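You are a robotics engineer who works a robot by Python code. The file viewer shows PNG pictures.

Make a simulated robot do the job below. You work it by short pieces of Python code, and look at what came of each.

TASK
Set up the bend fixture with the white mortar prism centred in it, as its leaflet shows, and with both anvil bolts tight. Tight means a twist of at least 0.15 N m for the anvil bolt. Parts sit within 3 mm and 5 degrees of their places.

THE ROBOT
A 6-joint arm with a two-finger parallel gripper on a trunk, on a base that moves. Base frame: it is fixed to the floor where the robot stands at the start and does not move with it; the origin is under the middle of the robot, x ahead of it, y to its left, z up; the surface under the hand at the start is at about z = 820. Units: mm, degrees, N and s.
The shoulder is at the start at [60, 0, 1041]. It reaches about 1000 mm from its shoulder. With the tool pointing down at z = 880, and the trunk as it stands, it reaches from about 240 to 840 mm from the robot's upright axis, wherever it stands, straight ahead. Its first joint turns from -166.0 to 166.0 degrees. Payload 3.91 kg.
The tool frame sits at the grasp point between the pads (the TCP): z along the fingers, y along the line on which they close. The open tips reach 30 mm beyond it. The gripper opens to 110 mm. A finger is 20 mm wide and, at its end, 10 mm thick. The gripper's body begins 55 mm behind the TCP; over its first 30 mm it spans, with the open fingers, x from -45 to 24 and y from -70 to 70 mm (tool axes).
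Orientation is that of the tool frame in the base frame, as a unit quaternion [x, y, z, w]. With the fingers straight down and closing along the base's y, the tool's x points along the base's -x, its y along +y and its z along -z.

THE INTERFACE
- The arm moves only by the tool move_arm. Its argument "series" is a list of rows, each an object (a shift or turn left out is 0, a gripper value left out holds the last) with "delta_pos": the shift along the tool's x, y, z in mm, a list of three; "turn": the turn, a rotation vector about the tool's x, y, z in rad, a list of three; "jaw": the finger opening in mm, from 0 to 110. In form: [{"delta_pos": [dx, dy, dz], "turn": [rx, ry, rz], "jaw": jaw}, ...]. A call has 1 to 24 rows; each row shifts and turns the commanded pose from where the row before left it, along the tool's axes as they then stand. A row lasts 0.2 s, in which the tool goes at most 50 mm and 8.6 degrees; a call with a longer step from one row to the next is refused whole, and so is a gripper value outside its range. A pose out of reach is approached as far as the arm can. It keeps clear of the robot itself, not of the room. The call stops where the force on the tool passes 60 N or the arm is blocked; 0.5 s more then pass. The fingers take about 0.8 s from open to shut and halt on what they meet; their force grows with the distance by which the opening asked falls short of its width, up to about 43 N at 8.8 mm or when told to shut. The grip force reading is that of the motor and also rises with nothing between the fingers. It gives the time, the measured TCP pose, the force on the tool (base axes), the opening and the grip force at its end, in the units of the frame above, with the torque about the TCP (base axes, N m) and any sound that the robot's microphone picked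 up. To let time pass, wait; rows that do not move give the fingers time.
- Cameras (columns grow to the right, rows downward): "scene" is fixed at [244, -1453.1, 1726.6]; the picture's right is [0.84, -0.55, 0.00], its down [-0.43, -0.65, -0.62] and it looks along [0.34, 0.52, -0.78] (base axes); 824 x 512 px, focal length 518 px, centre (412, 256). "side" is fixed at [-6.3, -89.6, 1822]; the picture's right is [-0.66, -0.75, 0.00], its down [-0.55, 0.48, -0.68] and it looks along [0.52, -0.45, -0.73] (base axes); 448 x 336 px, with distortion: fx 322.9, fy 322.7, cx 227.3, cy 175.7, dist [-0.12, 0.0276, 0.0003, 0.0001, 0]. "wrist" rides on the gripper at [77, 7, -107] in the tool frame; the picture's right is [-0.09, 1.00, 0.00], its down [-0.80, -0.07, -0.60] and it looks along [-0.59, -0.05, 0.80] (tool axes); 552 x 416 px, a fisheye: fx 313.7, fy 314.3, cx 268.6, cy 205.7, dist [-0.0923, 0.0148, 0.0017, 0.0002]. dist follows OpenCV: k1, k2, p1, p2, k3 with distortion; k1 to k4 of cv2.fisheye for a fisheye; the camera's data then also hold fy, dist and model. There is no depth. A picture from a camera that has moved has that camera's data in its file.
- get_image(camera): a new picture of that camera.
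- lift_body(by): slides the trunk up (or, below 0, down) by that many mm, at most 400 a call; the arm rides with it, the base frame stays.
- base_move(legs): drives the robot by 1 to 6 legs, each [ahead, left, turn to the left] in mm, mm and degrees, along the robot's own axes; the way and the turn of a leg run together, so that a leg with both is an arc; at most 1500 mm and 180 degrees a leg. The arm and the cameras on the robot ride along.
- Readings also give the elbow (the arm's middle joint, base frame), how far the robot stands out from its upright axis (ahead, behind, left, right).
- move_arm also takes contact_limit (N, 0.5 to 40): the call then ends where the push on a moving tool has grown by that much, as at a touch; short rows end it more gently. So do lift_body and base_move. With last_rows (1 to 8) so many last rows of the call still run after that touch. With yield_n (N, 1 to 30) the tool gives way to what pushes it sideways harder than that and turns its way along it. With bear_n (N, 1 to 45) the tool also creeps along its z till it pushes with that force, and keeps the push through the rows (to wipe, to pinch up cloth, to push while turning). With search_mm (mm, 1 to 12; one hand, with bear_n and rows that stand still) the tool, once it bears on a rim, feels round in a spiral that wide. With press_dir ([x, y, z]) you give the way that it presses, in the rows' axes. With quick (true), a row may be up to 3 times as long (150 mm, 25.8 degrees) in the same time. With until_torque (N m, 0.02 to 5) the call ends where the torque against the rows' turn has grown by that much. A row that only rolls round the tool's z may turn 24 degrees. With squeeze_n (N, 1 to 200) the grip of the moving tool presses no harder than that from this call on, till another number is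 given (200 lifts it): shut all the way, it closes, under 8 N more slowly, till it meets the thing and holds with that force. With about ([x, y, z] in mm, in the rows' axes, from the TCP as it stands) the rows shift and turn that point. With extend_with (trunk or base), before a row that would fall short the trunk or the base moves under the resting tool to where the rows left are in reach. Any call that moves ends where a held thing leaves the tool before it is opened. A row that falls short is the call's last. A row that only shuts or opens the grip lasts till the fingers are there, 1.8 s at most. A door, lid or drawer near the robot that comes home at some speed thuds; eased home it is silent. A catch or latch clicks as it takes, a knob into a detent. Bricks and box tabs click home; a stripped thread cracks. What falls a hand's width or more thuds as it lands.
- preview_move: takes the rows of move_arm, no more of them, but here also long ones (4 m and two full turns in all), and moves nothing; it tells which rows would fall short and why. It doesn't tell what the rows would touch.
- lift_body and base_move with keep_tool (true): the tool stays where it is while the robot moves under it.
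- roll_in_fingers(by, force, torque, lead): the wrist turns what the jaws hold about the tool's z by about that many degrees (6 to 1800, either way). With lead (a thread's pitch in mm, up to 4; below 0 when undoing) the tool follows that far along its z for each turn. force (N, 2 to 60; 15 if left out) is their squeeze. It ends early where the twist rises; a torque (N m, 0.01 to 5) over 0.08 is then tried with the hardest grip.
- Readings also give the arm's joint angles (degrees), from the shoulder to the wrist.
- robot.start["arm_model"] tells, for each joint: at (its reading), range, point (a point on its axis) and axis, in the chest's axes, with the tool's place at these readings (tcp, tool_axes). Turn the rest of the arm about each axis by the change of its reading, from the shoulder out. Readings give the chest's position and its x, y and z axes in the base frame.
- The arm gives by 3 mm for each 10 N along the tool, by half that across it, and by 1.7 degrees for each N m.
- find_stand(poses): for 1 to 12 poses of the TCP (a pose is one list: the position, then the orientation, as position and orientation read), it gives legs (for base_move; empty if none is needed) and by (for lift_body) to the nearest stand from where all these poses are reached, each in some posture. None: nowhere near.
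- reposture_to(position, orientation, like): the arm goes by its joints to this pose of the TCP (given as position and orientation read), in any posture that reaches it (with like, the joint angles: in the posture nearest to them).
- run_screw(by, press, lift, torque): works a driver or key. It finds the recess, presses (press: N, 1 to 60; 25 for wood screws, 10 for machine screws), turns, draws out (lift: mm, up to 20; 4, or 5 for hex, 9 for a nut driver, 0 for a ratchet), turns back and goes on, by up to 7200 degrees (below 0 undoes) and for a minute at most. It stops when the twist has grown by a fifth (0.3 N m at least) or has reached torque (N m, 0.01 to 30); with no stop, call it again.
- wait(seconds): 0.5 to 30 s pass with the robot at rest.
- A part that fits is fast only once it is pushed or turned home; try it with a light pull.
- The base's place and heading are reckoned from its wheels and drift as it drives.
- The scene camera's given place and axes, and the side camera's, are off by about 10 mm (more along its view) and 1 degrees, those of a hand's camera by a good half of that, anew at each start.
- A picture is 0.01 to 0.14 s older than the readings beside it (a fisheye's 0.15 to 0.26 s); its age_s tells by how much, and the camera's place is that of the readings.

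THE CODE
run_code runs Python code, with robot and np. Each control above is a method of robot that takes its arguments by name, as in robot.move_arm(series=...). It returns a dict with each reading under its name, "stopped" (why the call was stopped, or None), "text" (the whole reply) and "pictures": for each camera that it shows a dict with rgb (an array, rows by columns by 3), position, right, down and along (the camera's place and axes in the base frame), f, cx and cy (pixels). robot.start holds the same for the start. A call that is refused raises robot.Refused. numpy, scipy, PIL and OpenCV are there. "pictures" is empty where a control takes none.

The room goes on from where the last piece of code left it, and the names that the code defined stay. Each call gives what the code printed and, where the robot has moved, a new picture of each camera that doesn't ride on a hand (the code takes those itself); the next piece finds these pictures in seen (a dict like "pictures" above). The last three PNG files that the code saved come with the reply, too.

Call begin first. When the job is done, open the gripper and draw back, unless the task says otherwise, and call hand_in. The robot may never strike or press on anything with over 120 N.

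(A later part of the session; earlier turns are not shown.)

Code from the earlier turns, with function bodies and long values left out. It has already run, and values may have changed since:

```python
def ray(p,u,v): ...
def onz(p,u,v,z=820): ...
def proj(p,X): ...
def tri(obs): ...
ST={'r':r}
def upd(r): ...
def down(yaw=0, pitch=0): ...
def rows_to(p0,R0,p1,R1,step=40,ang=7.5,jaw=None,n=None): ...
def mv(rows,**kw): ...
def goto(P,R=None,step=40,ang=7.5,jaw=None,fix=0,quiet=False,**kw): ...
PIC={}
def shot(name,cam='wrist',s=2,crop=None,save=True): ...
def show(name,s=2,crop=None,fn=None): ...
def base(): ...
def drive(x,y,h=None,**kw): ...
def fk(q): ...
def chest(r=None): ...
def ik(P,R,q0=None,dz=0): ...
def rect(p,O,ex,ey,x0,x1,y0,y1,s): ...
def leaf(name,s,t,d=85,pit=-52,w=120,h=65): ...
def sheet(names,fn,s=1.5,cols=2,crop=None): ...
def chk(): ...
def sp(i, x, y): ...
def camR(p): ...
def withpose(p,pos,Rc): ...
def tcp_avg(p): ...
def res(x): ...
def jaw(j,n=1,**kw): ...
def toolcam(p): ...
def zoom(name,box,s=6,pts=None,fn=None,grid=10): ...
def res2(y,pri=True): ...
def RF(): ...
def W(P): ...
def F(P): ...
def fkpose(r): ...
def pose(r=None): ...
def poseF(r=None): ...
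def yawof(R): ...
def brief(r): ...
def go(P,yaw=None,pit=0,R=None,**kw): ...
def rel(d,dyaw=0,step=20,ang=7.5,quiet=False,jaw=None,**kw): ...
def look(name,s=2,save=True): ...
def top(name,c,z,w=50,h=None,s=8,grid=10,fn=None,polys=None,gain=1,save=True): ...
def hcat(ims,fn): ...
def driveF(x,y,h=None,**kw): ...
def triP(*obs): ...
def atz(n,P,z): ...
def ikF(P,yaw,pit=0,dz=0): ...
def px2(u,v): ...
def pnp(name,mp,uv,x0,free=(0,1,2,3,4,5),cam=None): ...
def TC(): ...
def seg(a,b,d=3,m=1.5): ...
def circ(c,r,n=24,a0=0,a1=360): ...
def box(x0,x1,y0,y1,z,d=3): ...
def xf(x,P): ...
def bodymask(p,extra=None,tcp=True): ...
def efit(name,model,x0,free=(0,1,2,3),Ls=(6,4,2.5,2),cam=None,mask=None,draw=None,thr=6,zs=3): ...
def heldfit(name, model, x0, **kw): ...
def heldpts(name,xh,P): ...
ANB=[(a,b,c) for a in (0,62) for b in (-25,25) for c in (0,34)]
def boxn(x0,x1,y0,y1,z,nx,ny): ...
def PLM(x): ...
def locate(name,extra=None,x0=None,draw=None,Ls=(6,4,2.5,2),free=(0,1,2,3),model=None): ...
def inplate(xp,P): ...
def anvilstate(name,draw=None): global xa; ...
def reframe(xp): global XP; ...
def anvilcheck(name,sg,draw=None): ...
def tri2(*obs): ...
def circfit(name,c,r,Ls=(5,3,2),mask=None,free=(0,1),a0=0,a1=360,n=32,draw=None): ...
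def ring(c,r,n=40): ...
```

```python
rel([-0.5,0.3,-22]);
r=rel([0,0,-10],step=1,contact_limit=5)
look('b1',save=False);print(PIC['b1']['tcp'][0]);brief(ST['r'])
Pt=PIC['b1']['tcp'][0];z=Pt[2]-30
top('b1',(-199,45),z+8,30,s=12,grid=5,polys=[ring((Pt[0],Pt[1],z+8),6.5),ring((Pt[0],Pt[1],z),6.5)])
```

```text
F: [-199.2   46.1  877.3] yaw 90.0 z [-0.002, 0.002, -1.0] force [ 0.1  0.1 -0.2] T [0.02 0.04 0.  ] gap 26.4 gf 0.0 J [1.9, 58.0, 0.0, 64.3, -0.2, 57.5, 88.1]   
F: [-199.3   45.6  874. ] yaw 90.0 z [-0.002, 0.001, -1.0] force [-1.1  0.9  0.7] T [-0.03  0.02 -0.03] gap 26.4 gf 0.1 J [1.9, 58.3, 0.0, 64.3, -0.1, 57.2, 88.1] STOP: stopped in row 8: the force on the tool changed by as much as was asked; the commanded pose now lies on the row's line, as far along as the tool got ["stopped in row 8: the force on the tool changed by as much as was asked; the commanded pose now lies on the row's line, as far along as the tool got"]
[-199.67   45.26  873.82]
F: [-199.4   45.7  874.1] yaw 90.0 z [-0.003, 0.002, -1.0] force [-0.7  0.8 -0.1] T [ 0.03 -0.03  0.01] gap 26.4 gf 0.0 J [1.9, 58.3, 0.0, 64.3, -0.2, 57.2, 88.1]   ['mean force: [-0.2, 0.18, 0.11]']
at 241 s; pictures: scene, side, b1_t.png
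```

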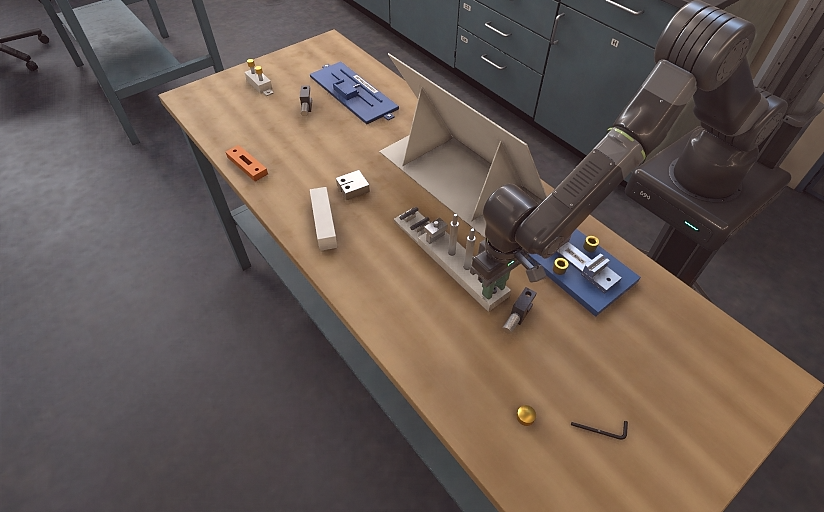

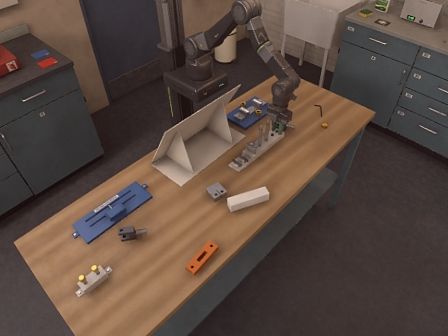

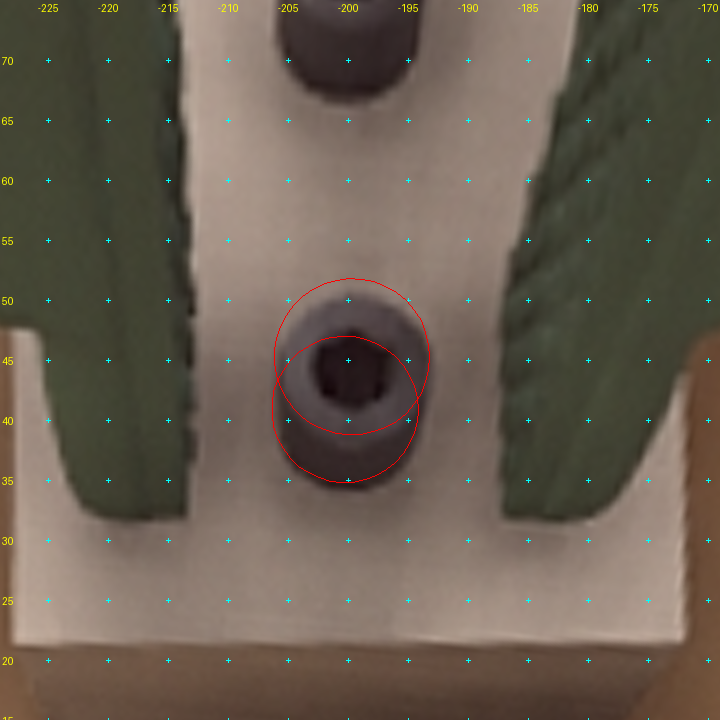

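```python
r=jaw(0);brief(r)
r=rel([0,0,40],step=4,contact_limit=10)
look('b2',save=False);brief(ST['r'])
zoom('b2',(200,100,320,220),8)
```

```text
F: [-199.1   45.7  874.2] yaw 90.0 z [-0.002, 0.002, -1.0] force [-0.1  1.   0.5] T [0.02 0.02 0.01] gap 11.2 gf 42.7 J [1.9, 58.3, 0.0, 64.3, -0.2, 57.2, 88.2]   ['mean force: [-0.28, 0.24, 0.61]']
F: [-199.    45.   912.6] yaw 90.0 z [-0.002, 0.001, -1.0] force [ 0.  -0.3 -0.4] T [-0.01  0.02 -0.02] gap 11.2 gf 42.9 J [1.8, 55.0, 0.0, 63.6, -0.1, 61.2, 88.2]   
F: [-198.7   45.   911.9] yaw 90.0 z [-0.001, 0.001, -1.0] force [ 0.1 -0.4  0.1] T [0.03 0.   0.02] gap 11.2 gf 42.9 J [1.8, 55.1, 0.0, 63.6, -0.1, 61.2, 88.2]   ['mean force: [-0.17, 0.2, 0.14]']
at 245 s; pictures: scene, side, b2.png
```

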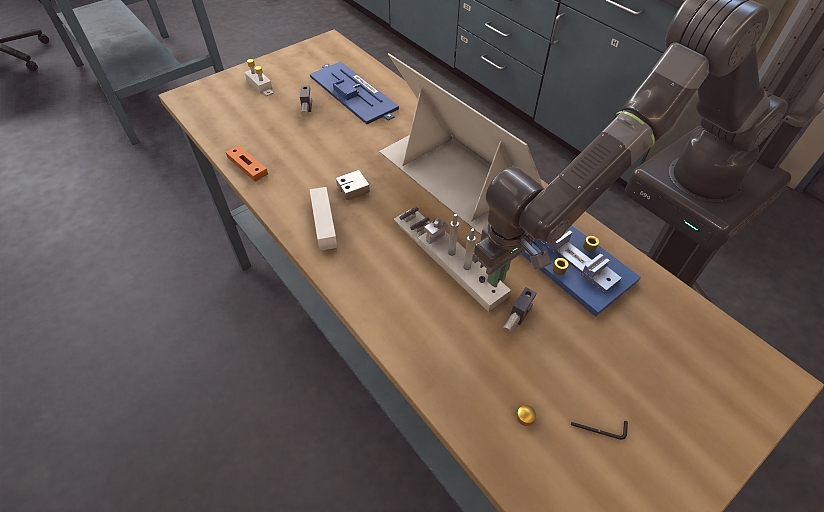

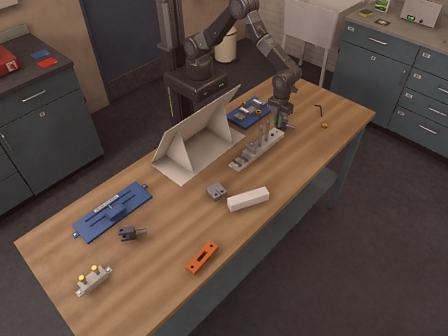

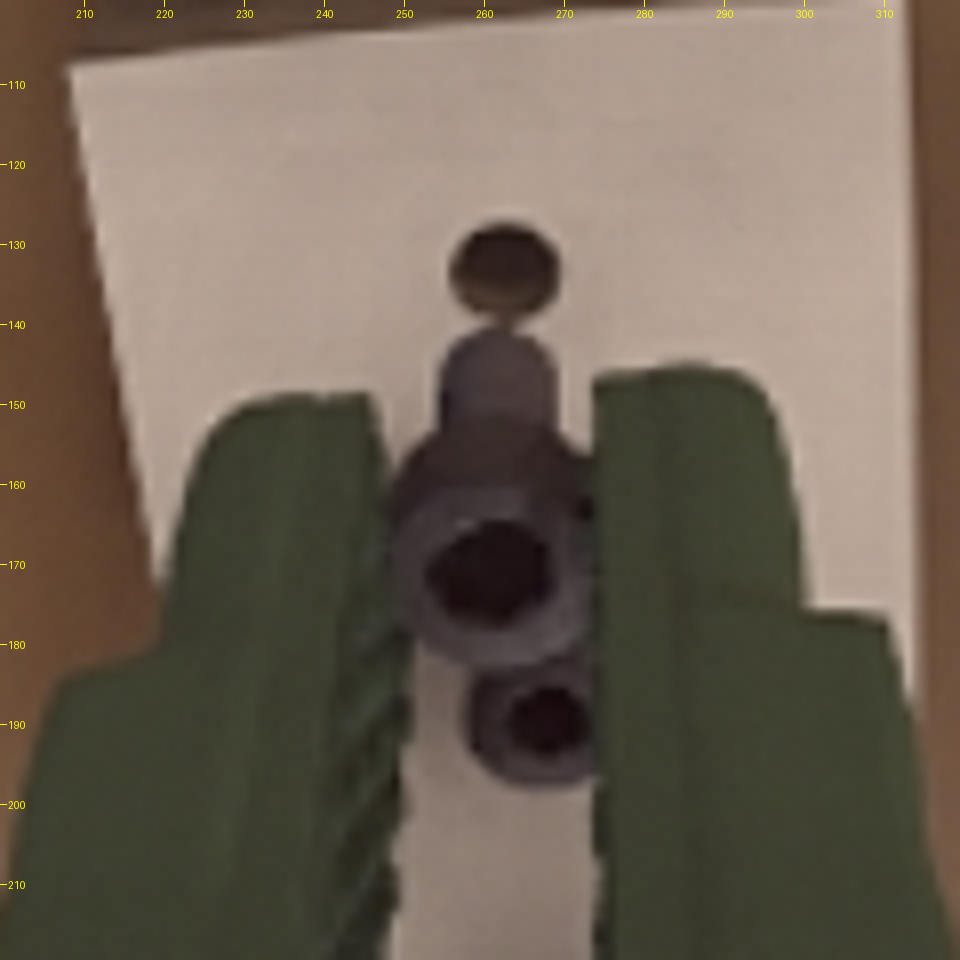

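```python
def toolpt(u,v,z):return onz(TC(),u,v,z)
for z in (22,23,24):print('socket',toolpt(260.7,171.2,z),'head low front',toolpt(261.3,151.2,z+8))
for z in (46,48,50,52):print('tip front',toolpt(262,140.2,z))
go([-170,-20,960],90);go([0,-86,930],90)
def holefit(name,sg,extra=None,draw=None,model=None):
    x,e=efit(name,ANM2 if model is None else model,np.r_[0,38*sg,839,90*sg,0,0],mask=bodymask(PIC[name],extra),draw=draw,Ls=(4,3,2,2));return xf(x,[48,0,14]),x,e
ANM2=np.vstack([circ((48,0,14),4.5,16),seg((62,-25,14),(62,25,14),2),seg((62,-25,14),(26,-25,14),2),seg((62,25,14),(26,25,14),2),seg((24,-25,34),(24,25,34),2),seg((0,-25,34),(0,25,34),2)])
look('b3');print(holefit('b3',-1,draw='d1'),locate('b3',[xf(np.r_[0,38*s,839.5,90*s,0,0],ANB) for s in (1,-1)]))
```

```text
socket [ 1.55 -0.19 22.  ] head low front [ 7.73  0.47 30.  ]
socket [ 0.98 -0.27 23.  ] head low front [ 7.24  0.4  31.  ]
socket [ 0.41 -0.35 24.  ] head low front [ 6.76  0.33 32.  ]
tip front [ 6.25  0.29 46.  ]
tip front [ 5.36  0.16 48.  ]
tip front [ 4.47  0.04 50.  ]
tip front [ 3.58 -0.09 52.  ]
F: [-172.1  -19.3  960. ] yaw 90.0 z [-0.002, 0.002, -1.0] force [0.2 0.8 0.7] T [-0.02 -0.03 -0.03] gap 11.2 gf 42.7 J [-4.4, 47.7, 0.0, 69.2, -0.2, 62.9, 94.4]   
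F: [  4.5 -86.  929.6] yaw 90.1 z [-0.004, -0.005, -1.0] force [ 0.9 -0.3 -0.2] T [-0.   -0.01  0.01] gap 11.2 gf 43.0 J [-15.2, 33.9, 0.0, 102.9, 0.3, 42.9, 104.9]   
(array([  1.21, -85.95, 852.97]), array([  1.23, -37.95, 838.97, -90.03,   0.  ,   0.  ]), (78, 0.11, 0.96)) (array([  0.72,  -0.43, 839.21,   0.18,   0.  ,   0.  ]), (101, 0.1, 0.97))
at 248 s; pictures: scene, side, b3.png, d1.png
```

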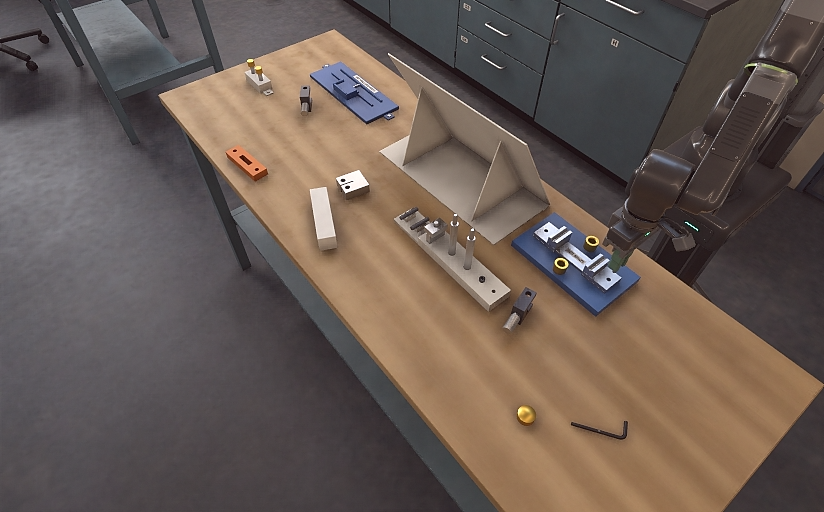

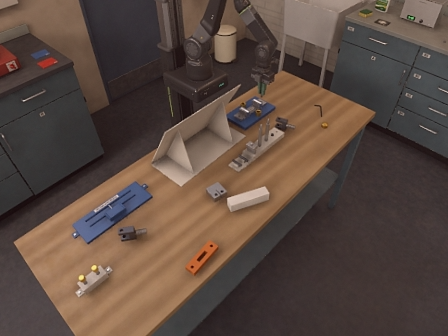

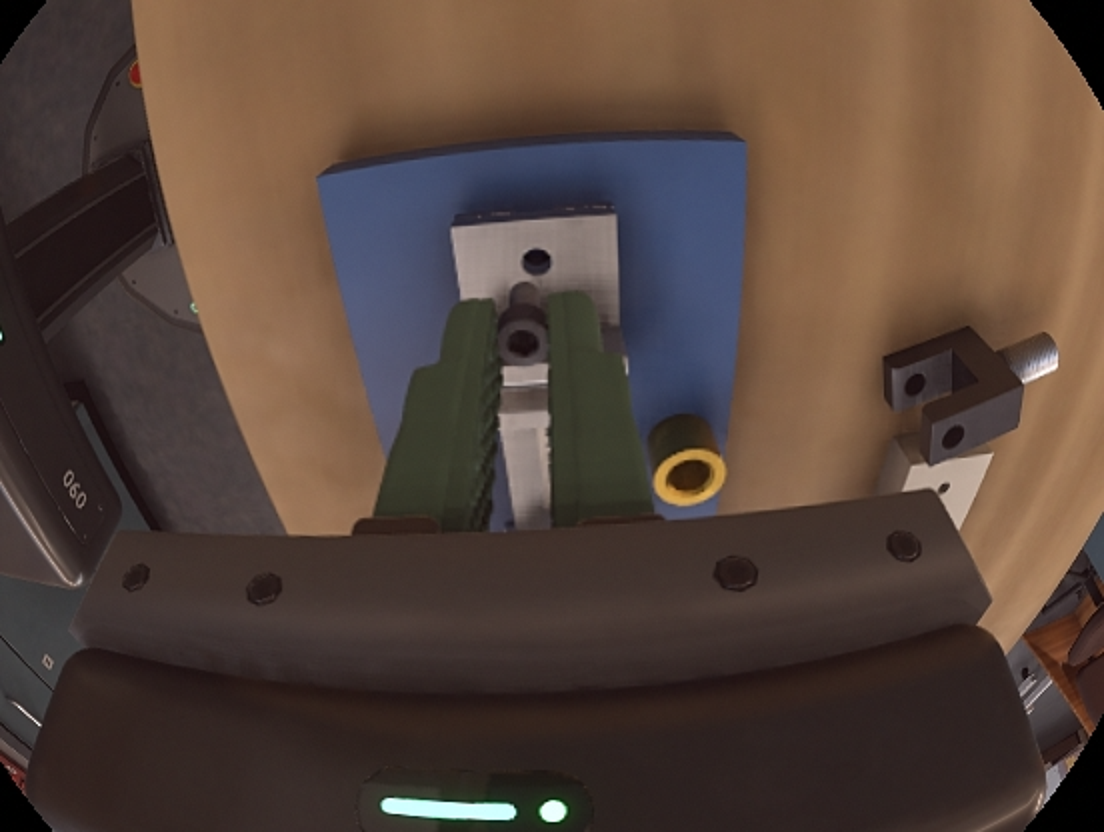

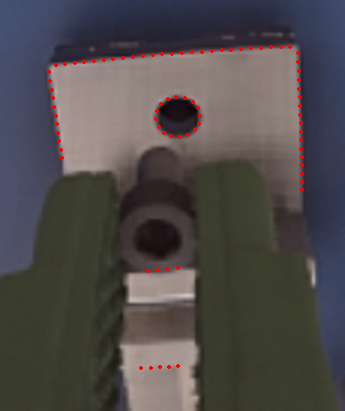

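```python
TIP=np.array([0.5,0,51.])
def tipF(name,T):
    P,R=PIC[name]['tcp'];return P+R.apply(T)
def boltstate(name,sg,draw=None):
    t=tipF(name,TIP);ex=[[t+[a,b,c] for a in(-4.5,4.5) for b in (-4,4) for c in (0,20)],[t+[a,b,c] for a in(-7,7) for b in (-7,7) for c in (20,29)]]
    h,x,e=holefit(name,sg,ex,draw);print('hole',h,'tip',t,'d',h-t,e);return h-t
d=boltstate('b3',-1)
rel(d+[0,0,6]);look('b4',save=False);d=boltstate('b4',-1)
rel(d+[0,0,3]);look('b4',save=False);d=boltstate('b4',-1)
zoom('b4',(200,100,320,220),8)
```

```text
hole [  1.21 -85.92 852.86] tip [  3.82 -87.45 878.57] d [ -2.61   1.54 -25.71] (71, 0.09, 1.0)
F: [  1.  -84.5 911.1] yaw 90.0 z [-0.004, -0.005, -1.0] force [-0.4  1.1 -0.3] T [-0.01 -0.03  0.03] gap 11.2 gf 43.3 J [-14.8, 36.5, 0.0, 102.9, 0.4, 40.2, 104.5]   
hole [  1.88 -85.45 853.24] tip [  1.08 -85.38 860.09] d [ 0.8  -0.07 -6.85] (62, 0.15, 0.98)
F: [  0.7 -85.5 907.7] yaw 90.1 z [-0.004, -0.005, -1.0] force [-0.4 -0.   1.2] T [ 0.01 -0.   -0.01] gap 11.2 gf 43.2 J [-15.0, 37.0, 0.0, 103.0, 0.4, 39.7, 104.6]   
hole [  1.42 -85.7  853.35] tip [  0.12 -86.61 856.53] d [ 1.31  0.92 -3.18] (55, 0.11, 1.0)
at 250 s; pictures: scene, side, b4.png
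```

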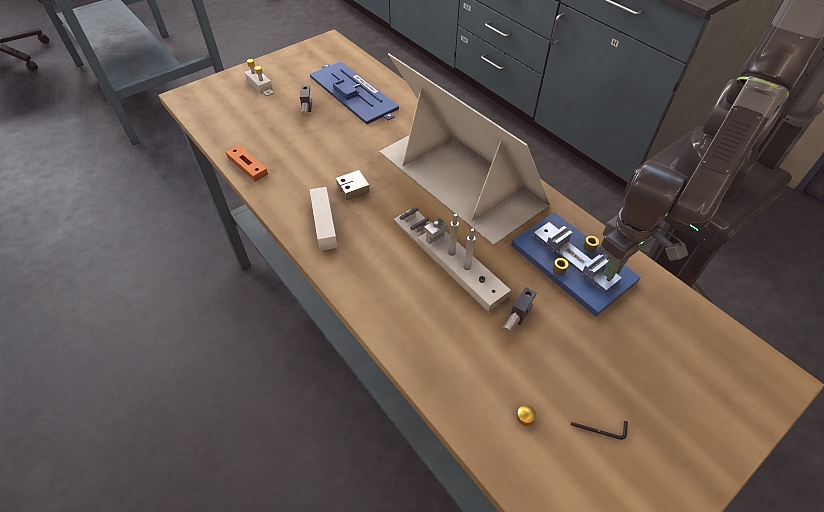

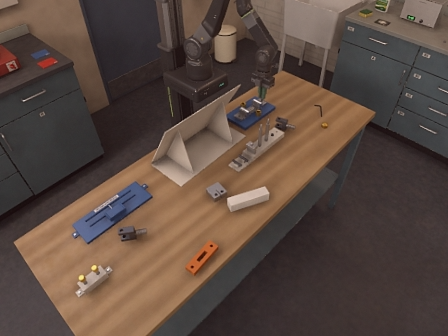

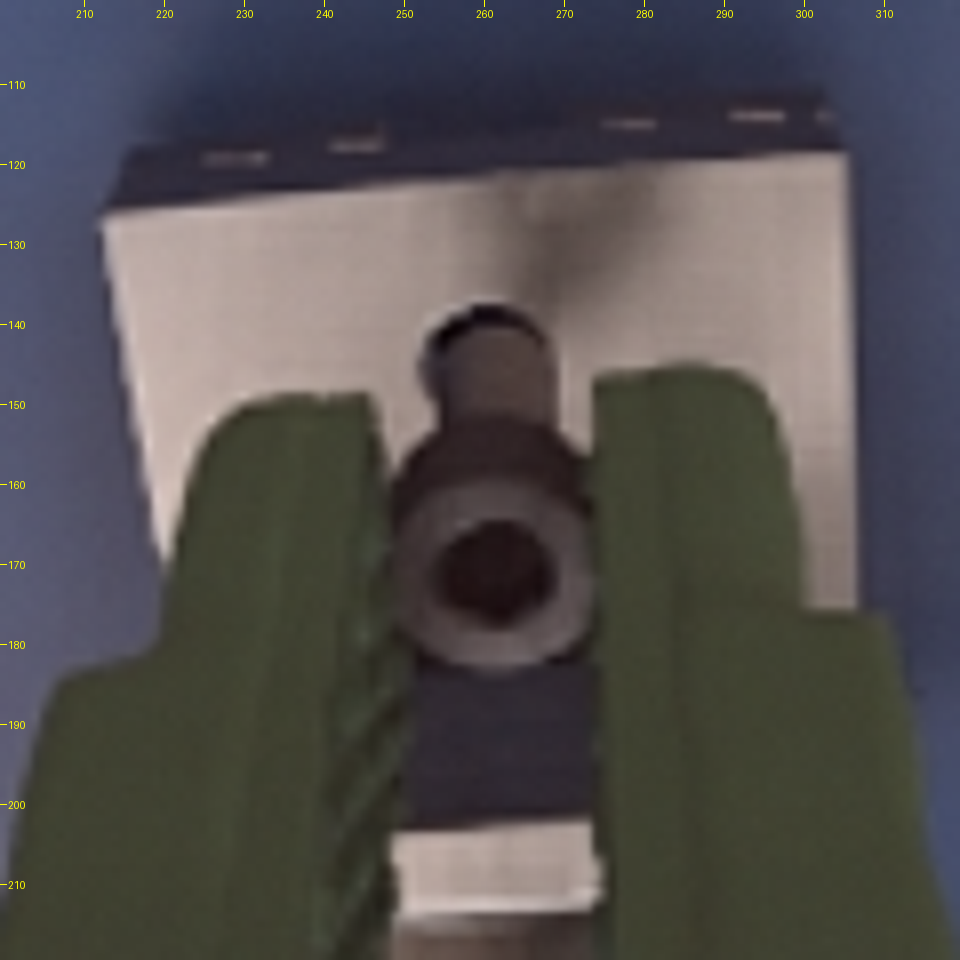

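```python
rel([1.1,0.7,0]);look('b4',save=False);d=boltstate('b4',-1)
if np.hypot(*d[:2])>0.6:
    rel([d[0],d[1],0]);look('b4',save=False);d=boltstate('b4',-1)
r=rel([0,0,-21],step=1,contact_limit=5)
look('b5',save=False);d=boltstate('b5',-1);brief(ST['r'])
hcat([zoom('b4',(210,100,310,200),7,fn=False),zoom('b5',(210,100,310,200),7,fn=False)],'t')
```

```text
F: [  0.6 -85.5 907.9] yaw 90.1 z [-0.004, -0.005, -1.0] force [-0.7  0.2  0.5] T [-0.02  0.   -0.01] gap 11.2 gf 42.6 J [-15.0, 37.0, 0.0, 102.9, 0.4, 39.8, 104.6]   
hole [  1.41 -85.74 853.41] tip [  0.12 -86.61 856.53] d [ 1.29  0.88 -3.12] (55, 0.09, 1.0)
F: [  3.1 -84.3 907.4] yaw 90.1 z [-0.004, -0.005, -1.0] force [-0.7  0.1  0.1] T [-0.01  0.    0.02] gap 11.2 gf 43.1 J [-14.9, 36.8, 0.0, 103.3, 0.4, 39.6, 104.5]   
hole [  2.06 -85.09 852.24] tip [  2.46 -85.1  856.27] d [-0.4   0.01 -4.02] (57, 0.1, 0.98)
F: [  3.7 -84.2 905.5] yaw 90.1 z [-0.004, -0.005, -1.0] force [-0.9 -0.7 -0.2] T [-0.03  0.01  0.02] gap 11.2 gf 43.2 J [-14.9, 37.0, 0.0, 103.5, 0.4, 39.2, 104.5] STOP: stopped in row 7: the force on the tool changed by as much as was asked; the commanded pose now lies on the row's line, as far along as the tool got ["stopped in row 7: the force on the tool changed by as much as was asked; the commanded pose now lies on the row's line, as far along as the tool got"]
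hole [  1.38 -85.64 853.08] tip [  2.87 -85.28 854.34] d [-1.49 -0.36 -1.26] (55, 0.11, 0.98)
F: [  3.6 -84.2 905.6] yaw 90.1 z [-0.004, -0.005, -1.0] force [ 0.7  0.4 -1.8] T [-0.04  0.01 -0.01] gap 11.2 gf 42.8 J [-14.9, 37.0, 0.0, 103.5, 0.4, 39.2, 104.5]   ['mean force: [0.21, 0.13, 0.01]']
at 255 s; pictures: scene, side, t.png
```

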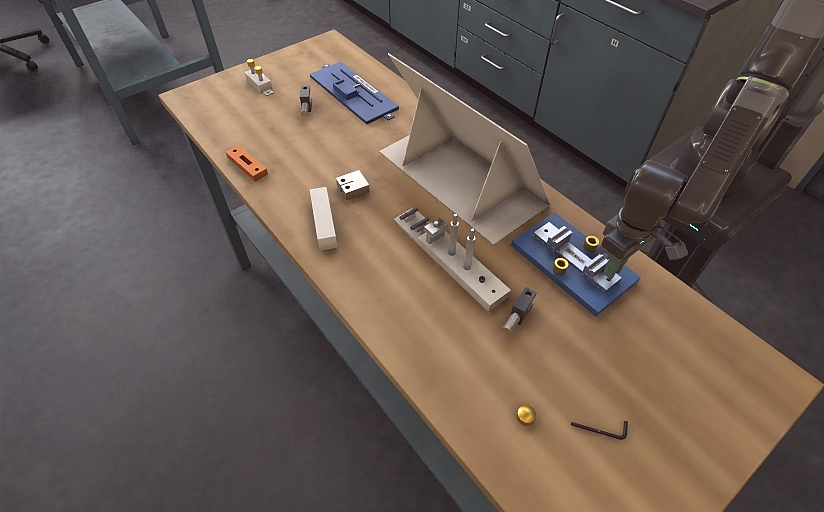

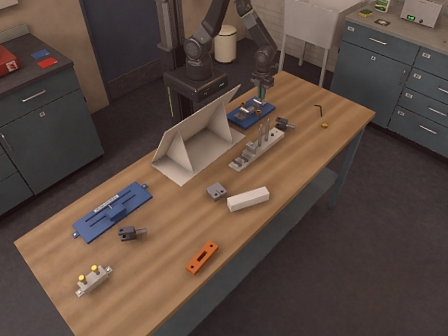

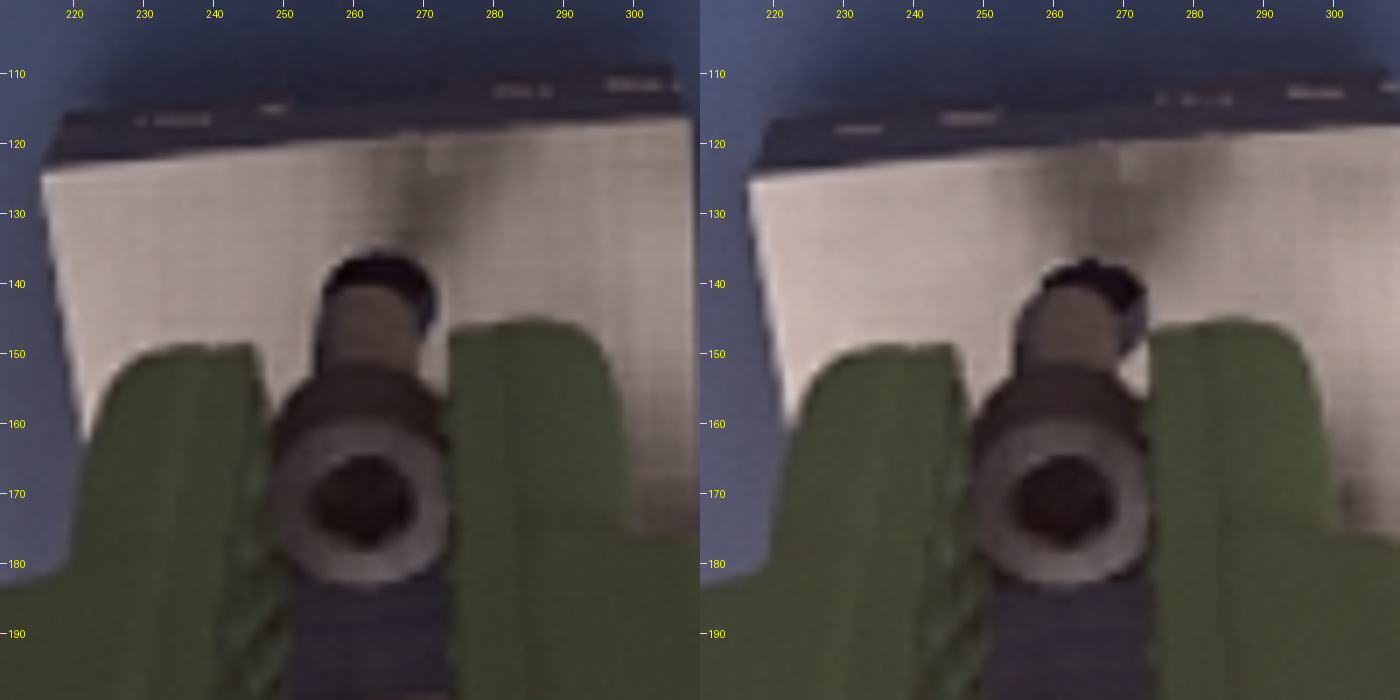

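```python
TIP=np.array([-0.3,0,52.3])
rel([-1.5,-1.1,2.5]);look('b4',save=False);d=boltstate('b4',-1)
r=rel([d[0],d[1],-7],step=2,contact_limit=5)
look('b5',save=False);d=boltstate('b5',-1);brief(ST['r'])
hcat([zoom('b4',(210,100,310,200),7,fn=False),zoom('b5',(210,100,310,200),7,fn=False)],'t')
```

```text
F: [  2.4 -85.5 908.2] yaw 90.1 z [-0.004, -0.005, -1.0] force [ 0.9 -0.5  0.3] T [-0.02  0.    0.02] gap 11.2 gf 43.1 J [-15.0, 36.9, 0.0, 103.1, 0.4, 39.7, 104.6]   
hole [  1.83 -85.26 852.5 ] tip [  1.56 -85.4  855.21] d [ 0.27  0.14 -2.71] (55, 0.13, 0.95)
F: [  3.  -85.6 901.1] yaw 90.1 z [-0.002, -0.004, -1.0] force [-0.3  0.1  0.4] T [-0.01 -0.01  0.01] gap 11.2 gf 42.2 J [-15.0, 37.7, 0.0, 103.5, 0.4, 38.6, 104.6]   
hole [  1.13 -86.06 853.74] tip [  1.96 -85.94 848.85] d [-0.84 -0.12  4.89] (51, 0.13, 0.98)
F: [  2.5 -85.7 901.4] yaw 90.1 z [-0.003, -0.005, -1.0] force [ 0.4 -0.4 -0.8] T [-0.03  0.03  0.  ] gap 11.2 gf 43.4 J [-15.0, 37.7, 0.0, 103.4, 0.4, 38.6, 104.6]   ['mean force: [-0.41, 0.17, -0.4]']
at 258 s; pictures: scene, side, t.png
```

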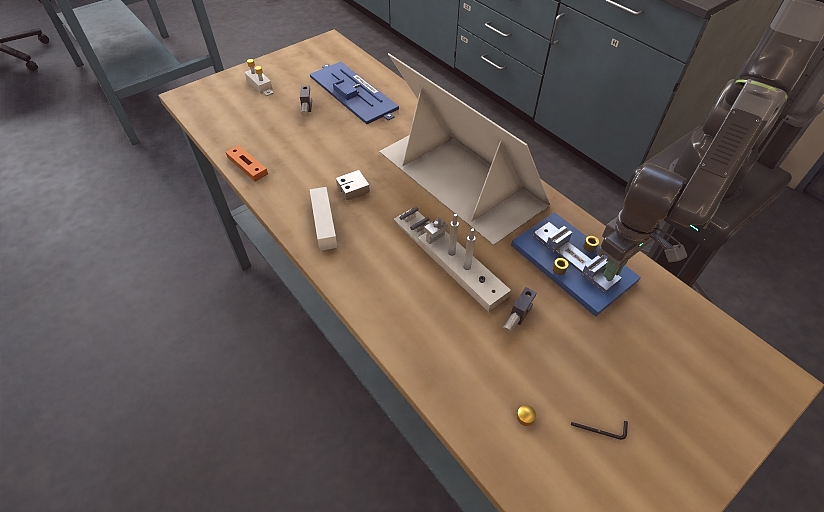

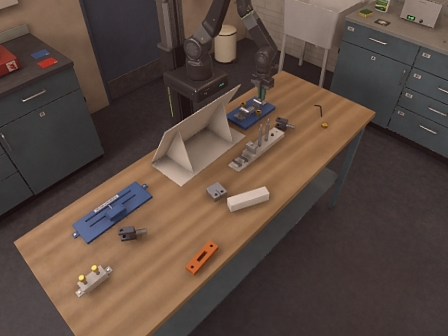

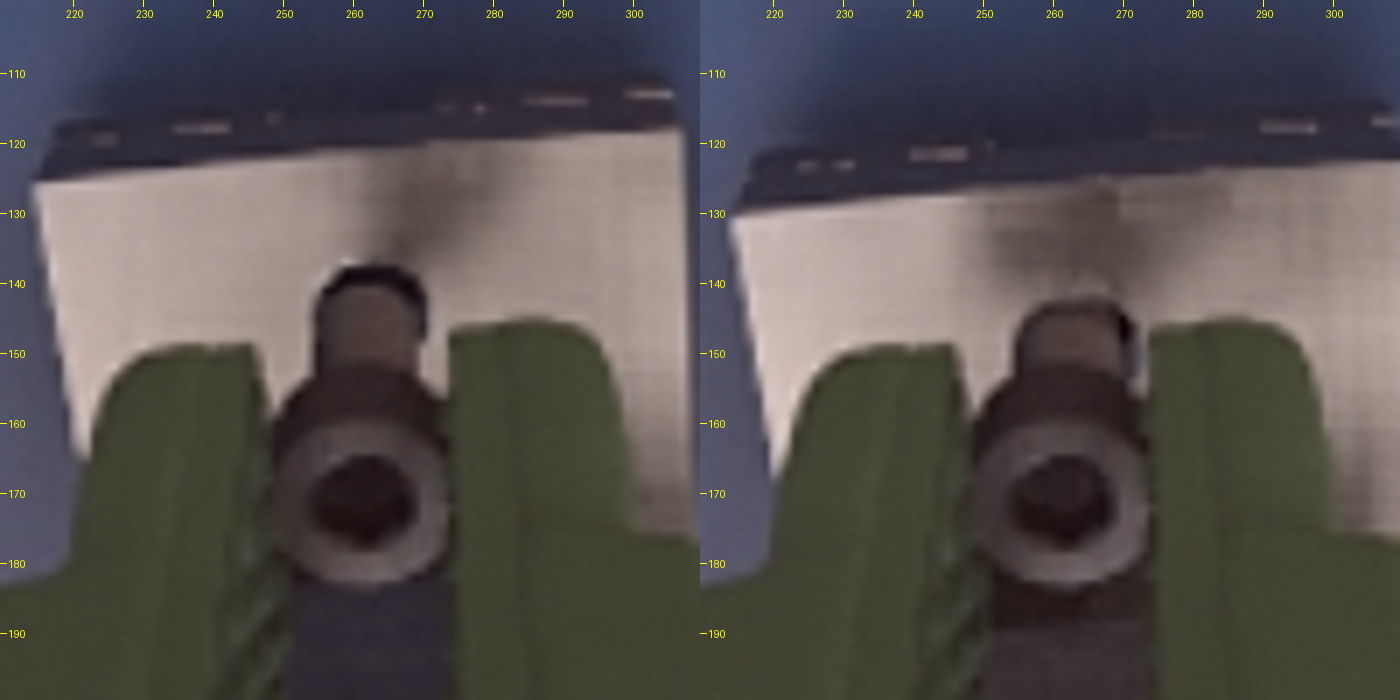

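```python
r=rel([-0.7,0,-14],step=2,contact_limit=5)
look('b5',save=False);d=boltstate('b5',-1);brief(ST['r'])
zoom('b5',(210,100,310,200),7)
```

```text
F: [  1.7 -84.8 890.2] yaw 90.1 z [-0.002, -0.004, -1.0] force [ 1.  -1.1 -1.7] T [-0.03  0.03 -0.03] gap 11.2 gf 43.0 J [-14.9, 39.2, 0.0, 103.5, 0.4, 37.1, 104.5] STOP: stopped in row 8: the force on the tool changed by as much as was asked; the commanded pose now lies on the row's line, as far along as the tool got ["stopped in row 8: the force on the tool changed by as much as was asked; the commanded pose now lies on the row's line, as far along as the tool got"]
hole [  1.51 -85.24 853.14] tip [  0.89 -85.21 838.  ] d [ 0.62 -0.03 15.14] (48, 0.2, 0.9)
F: [  1.3 -84.9 890.3] yaw 90.0 z [-0.003, -0.006, -1.0] force [ 1.8 -2.6 -1.1] T [-0.04 -0.    0.03] gap 11.2 gf 43.5 J [-14.9, 39.2, 0.0, 103.4, 0.5, 37.1, 104.4]   ['mean force: [0.97, -1.23, -0.97]']
at 261 s; pictures: scene, side, b5.png
```

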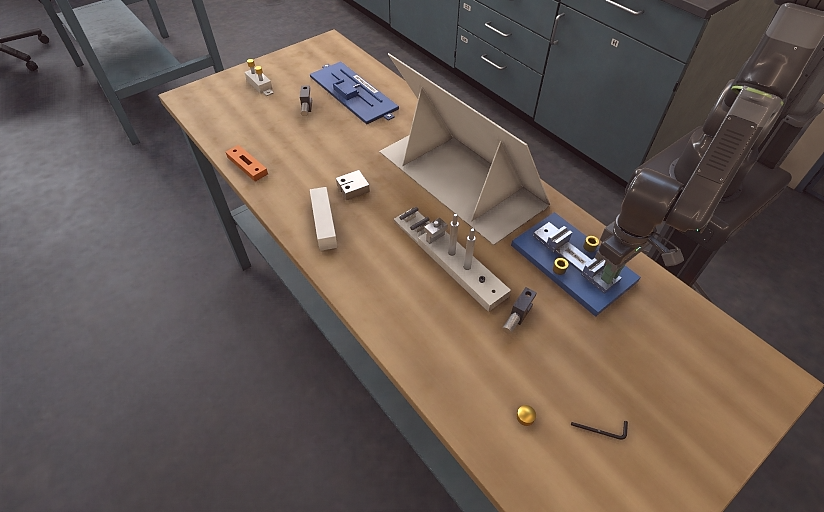

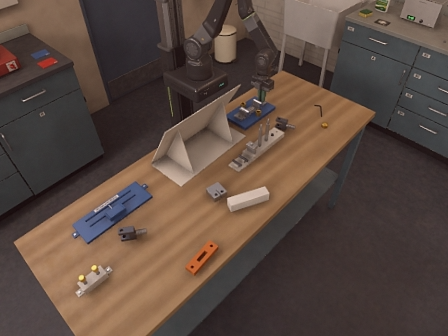

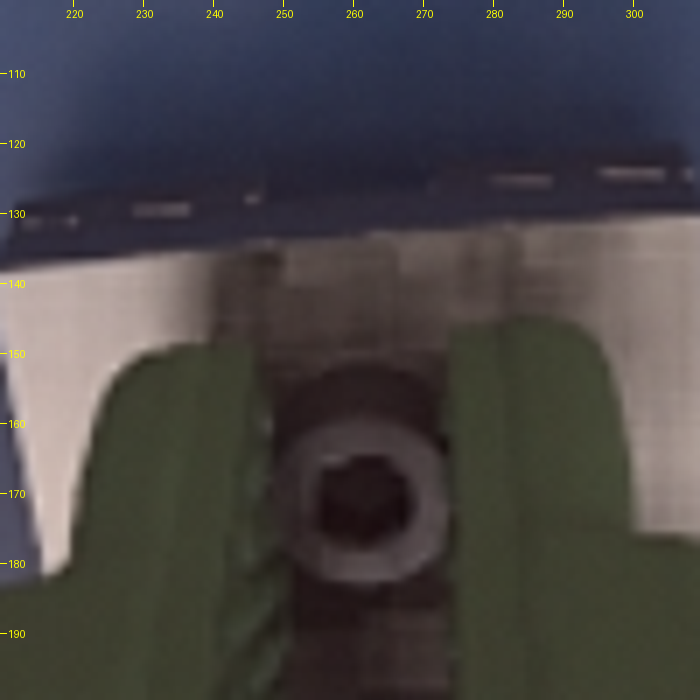

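```python
t0=ST['r']['time']
r=upd(robot.roll_in_fingers(by=360,force=15,lead=1.25));print(r['text']);brief(r)
look('b6',save=False);print(PIC['b6']['tcp'][0]);zoom('b6',(190,90,330,230),6)
```

```text
time: 284.7
position: [866.9, -1200.7, 889.4]
orientation: [0.775, -0.631, 0.005, 0.002]
contact_force: [0.6, 0.2, 0.4]
mean force: [0.16, -0.16, -0.22]
wrist_torque: [-0.01, 0.02, -0.01]
finger_gap: 19.8
grasp_force: 0.1
joint angles: [-14.8, 39.4, 0.0, 103.2, 1.1, 37.4, 104.4]
elbow: [1055.9, -1177.1, 1412.4]
trunk travel left (down, up): [-463.0, 77.0]
robot x, y, heading: [1322.5, -1058.1, -167.7]
stands out: [532.0, 280.0, 280.0, 280.0]
chest position: [1323.2, -1057.2, 1046.7]
chest axes: [[-0.9777, -0.2102, -0.0011], [0.2102, -0.9777, -0.0003], [-0.001, -0.0005, 1.0]]
fingers rolled: 360.0
strokes: 3
F: [  1.2 -85.4 889. ] yaw 89.5 z [0.003, -0.011, -1.0] force [0.6 0.1 0.4] T [-0.01  0.02 -0.01] gap 19.8 gf 0.1 J [-14.8, 39.4, 0.0, 103.2, 1.1, 37.4, 104.4]   ['mean force: [0.16, -0.16, -0.22]', 'fingers rolled: 360.0', 'strokes: 3']
[  0.67 -85.64 888.56]
at 285 s; pictures: scene, side, b6.png
```

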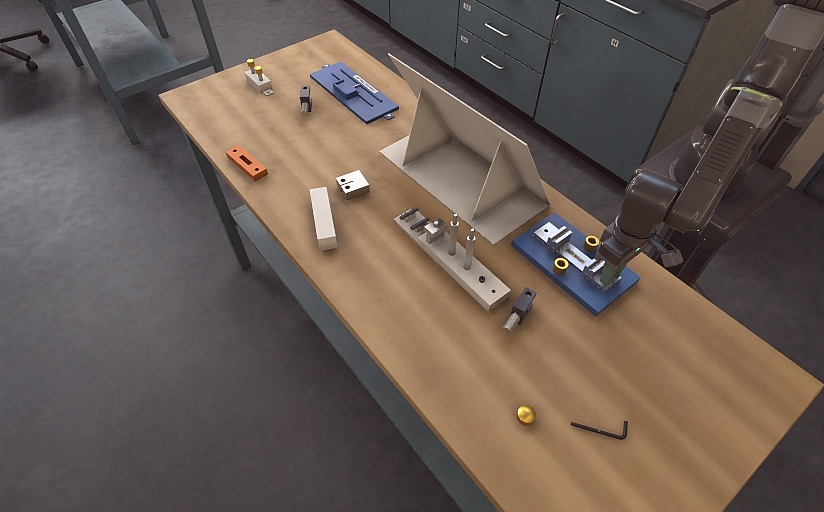

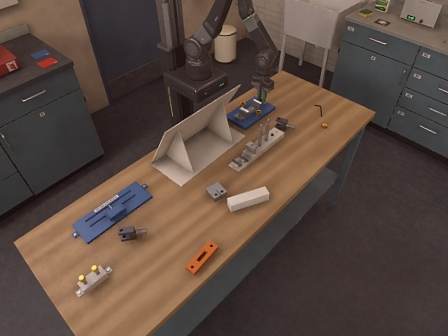

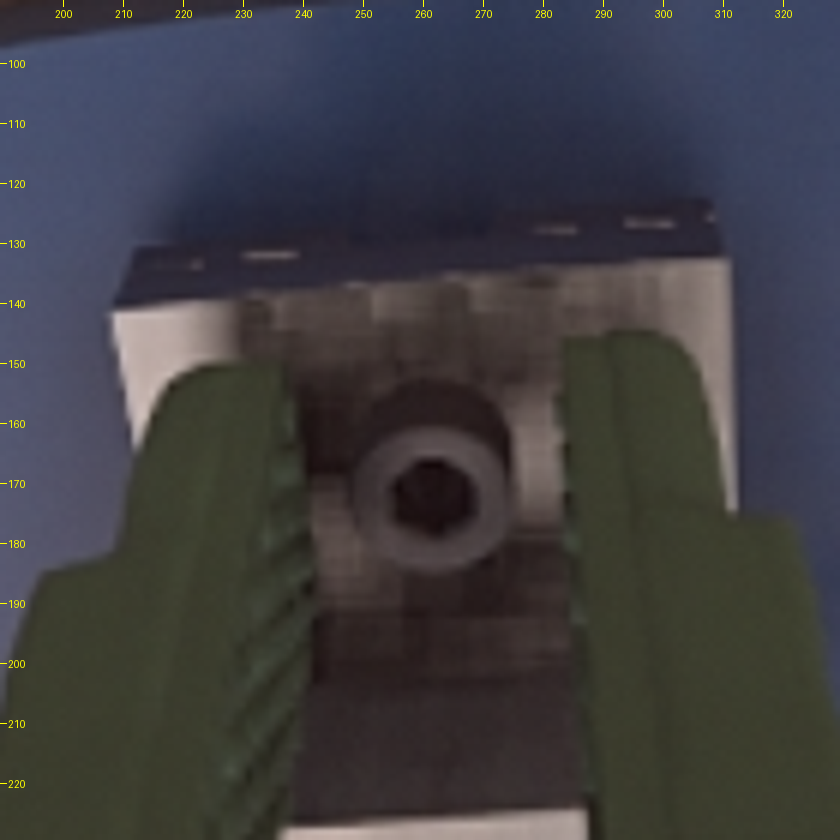

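```python
def headz(name,sg,z0=None,draw=None):
    P,R=PIC[name]['tcp'];c=P+R.apply([0,0,23.5]) if z0 is None else np.array([0,86*sg,z0])
    ex=[[c+[a,b,k] for a in(-7,7) for b in (-7,7) for k in (-9,1)]]
    h,x,e=holefit(name,sg,ex,model=ANM2[16:])
    c2,e2=circfit(name,c,6.5,Ls=(4,3,2),mask=None,draw=draw)
    o=PIC[name]['position'];d=c2-o;t=((h-o)[:2]@d[:2])/(d[:2]@d[:2]);Q=o+t*d
    print('head top above foot %.2f'%(Q[2]-h[2]),'lat',(Q-h)[:2],'hole',h,'tcp-hole',P-h,e,e2);return Q,h
headz('b5',-1);headz('b6',-1,draw='d1')
r=upd(robot.roll_in_fingers(by=600,force=15,lead=1.25));brief(r)
look('b7',save=False);headz('b7',-1,draw='d2');zoom('b7',(190,90,330,230),6)
```

```text
head top above foot 12.63 lat [ 0.14 -0.02] hole [  1.51 -85.24 853.14] tcp-hole [-0.49  0.07 37.16] (48, 0.2, 0.9) (32, 0.71, 0.5)
head top above foot 11.16 lat [-0.35  0.05] hole [  1.15 -85.43 853.7 ] tcp-hole [-0.47 -0.21 34.86] (45, 0.18, 0.91) (31, 0.39, 0.94)
F: [  1.3 -86.1 885.9] yaw -151.1 z [0.01, -0.003, -1.0] force [-0.4  0.7 -1.2] T [-0.   -0.01  0.04] gap 20.0 gf 0.0 J [-15.1, 39.9, 0.0, 103.1, 0.5, 37.6, -14.2]   ['mean force: [-0.31, 0.08, -0.28]', 'fingers rolled: 600.0', 'strokes: 5']
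head top above foot 10.05 lat [ 0.14 -0.36] hole [  0.25 -85.76 853.16] tcp-hole [ 0.26 -0.51 32.73] (67, 0.09, 0.99) (32, 0.12, 0.91)
at 330 s; pictures: scene, side, d1.png, d2.png, b7.png
```

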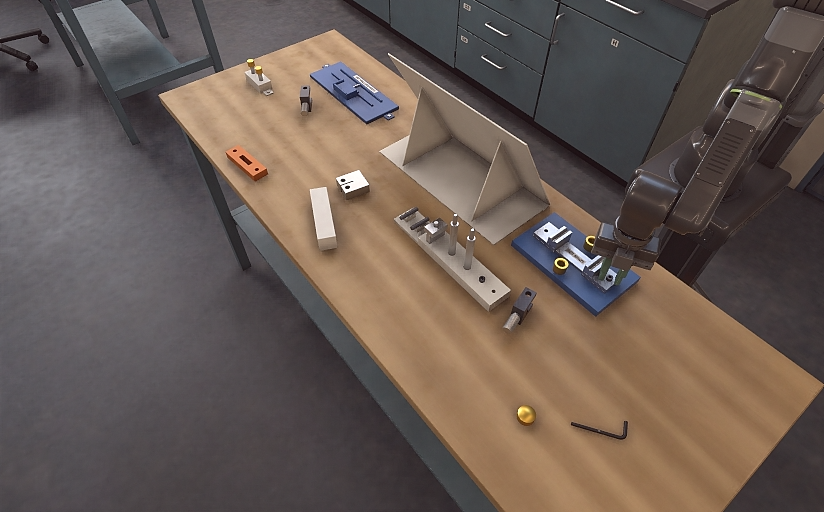

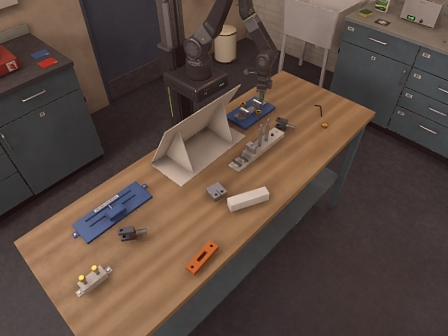

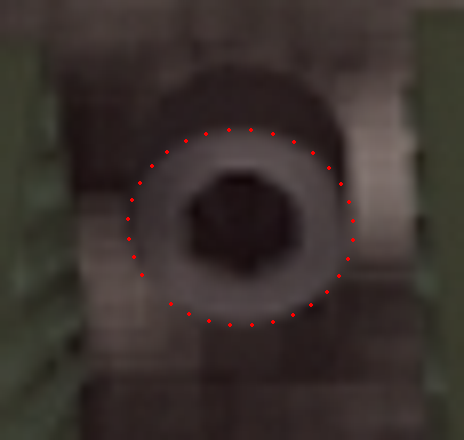

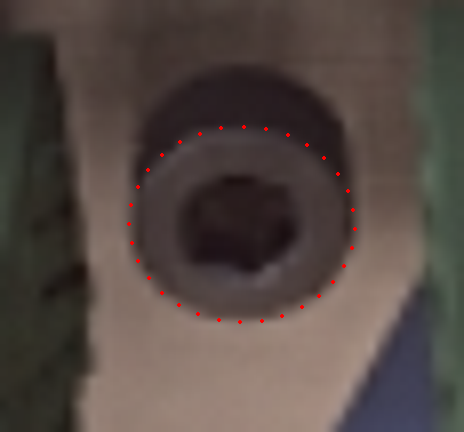

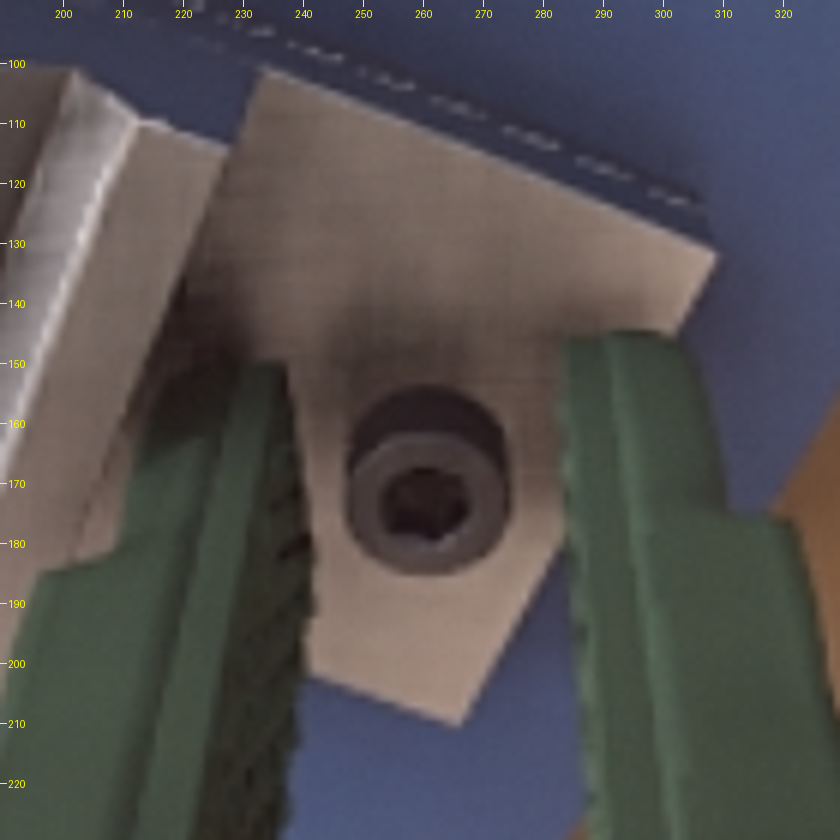

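```python
def roll(deg,per=10,dz=0,**kw):
    n=int(np.ceil(abs(deg)/per));return mv([{'turn':[0,0,float(np.radians(deg/n))],'delta_pos':[0,0,dz/n]}]*n,**kw)
def yawnow():return yawof(poseF()[1])
def toyaw(y):
    d=(yawnow()-y+180)%360-180
    if abs(d)>1:return roll(d,20)
def stroke(y0,deg,sq=20,tq=0.12,per=10,dz=0):
    toyaw(y0);r=jaw(0,squeeze_n=sq);T0=r['wrist_torque'][2];g=r['finger_gap'];F0=r['contact_force']
    a=yawnow();r=roll(deg,per,dz=dz,until_torque=tq);st=r['stopped']
    w=mv([{}]*3);got=(a-yawnow()+180)%360-180
    print('turned %.0f'%got,'gap',g,'T0',T0,'Tend',r['wrist_torque'][2],w['wrist_torque'][2],'F',F0,r['contact_force'],'z %.1f'%poseF()[0][2],st or '')
    jaw(21);return st,got
toyaw(115);look('b7',save=False);Q,h=headz('b7',-1)
for i in range(6):
    st,got=stroke(115,50)
    if st:break
toyaw(90);look('b8',save=False);Q,h=headz('b8',-1);hcat([zoom('b7',(210,110,310,210),7,fn=False),zoom('b8',(210,110,310,210),7,fn=False)],'t')
```

```text
head top above foot 8.66 lat [-0.02 -0.01] hole [  1.5  -86.   854.56] tcp-hole [-0.37 -0.07 31.73] (34, 0.12, 0.94) (27, 0.3, 0.81)
turned 50 gap 12.3 T0 0.0 Tend -0.01 0.02 F [-1.0, -0.4, 0.9] [-2.0, -0.5, 2.6] z 886.1 
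turned 50 gap 12.1 T0 0.01 Tend 0.01 -0.01 F [-2.7, -0.8, -1.0] [-0.4, 2.4, -0.2] z 885.8 
turned 50 gap 11.6 T0 -0.03 Tend 0.04 0.0 F [1.5, 1.8, 0.8] [2.7, 1.2, 0.7] z 885.7 
turned 50 gap 11.9 T0 0.01 Tend -0.01 -0.03 F [1.7, 1.9, 0.3] [-2.7, -0.4, 0.1] z 886.4 
turned 50 gap 12.5 T0 0.03 Tend 0.0 -0.01 F [1.3, -1.1, -1.4] [-0.5, 0.1, 1.9] z 886.0 
turned 50 gap 12.8 T0 0.0 Tend 0.01 0.0 F [2.2, -0.4, 3.3] [-1.6, 0.8, 1.7] z 886.5 
head top above foot 7.92 lat [-0.35  0.06] hole [  1.24 -85.68 853.43] tcp-hole [-0.9  0.  32.3] (45, 0.18, 0.8) (32, 0.36, 0.72)
at 364 s; pictures: scene, side, t.png
```

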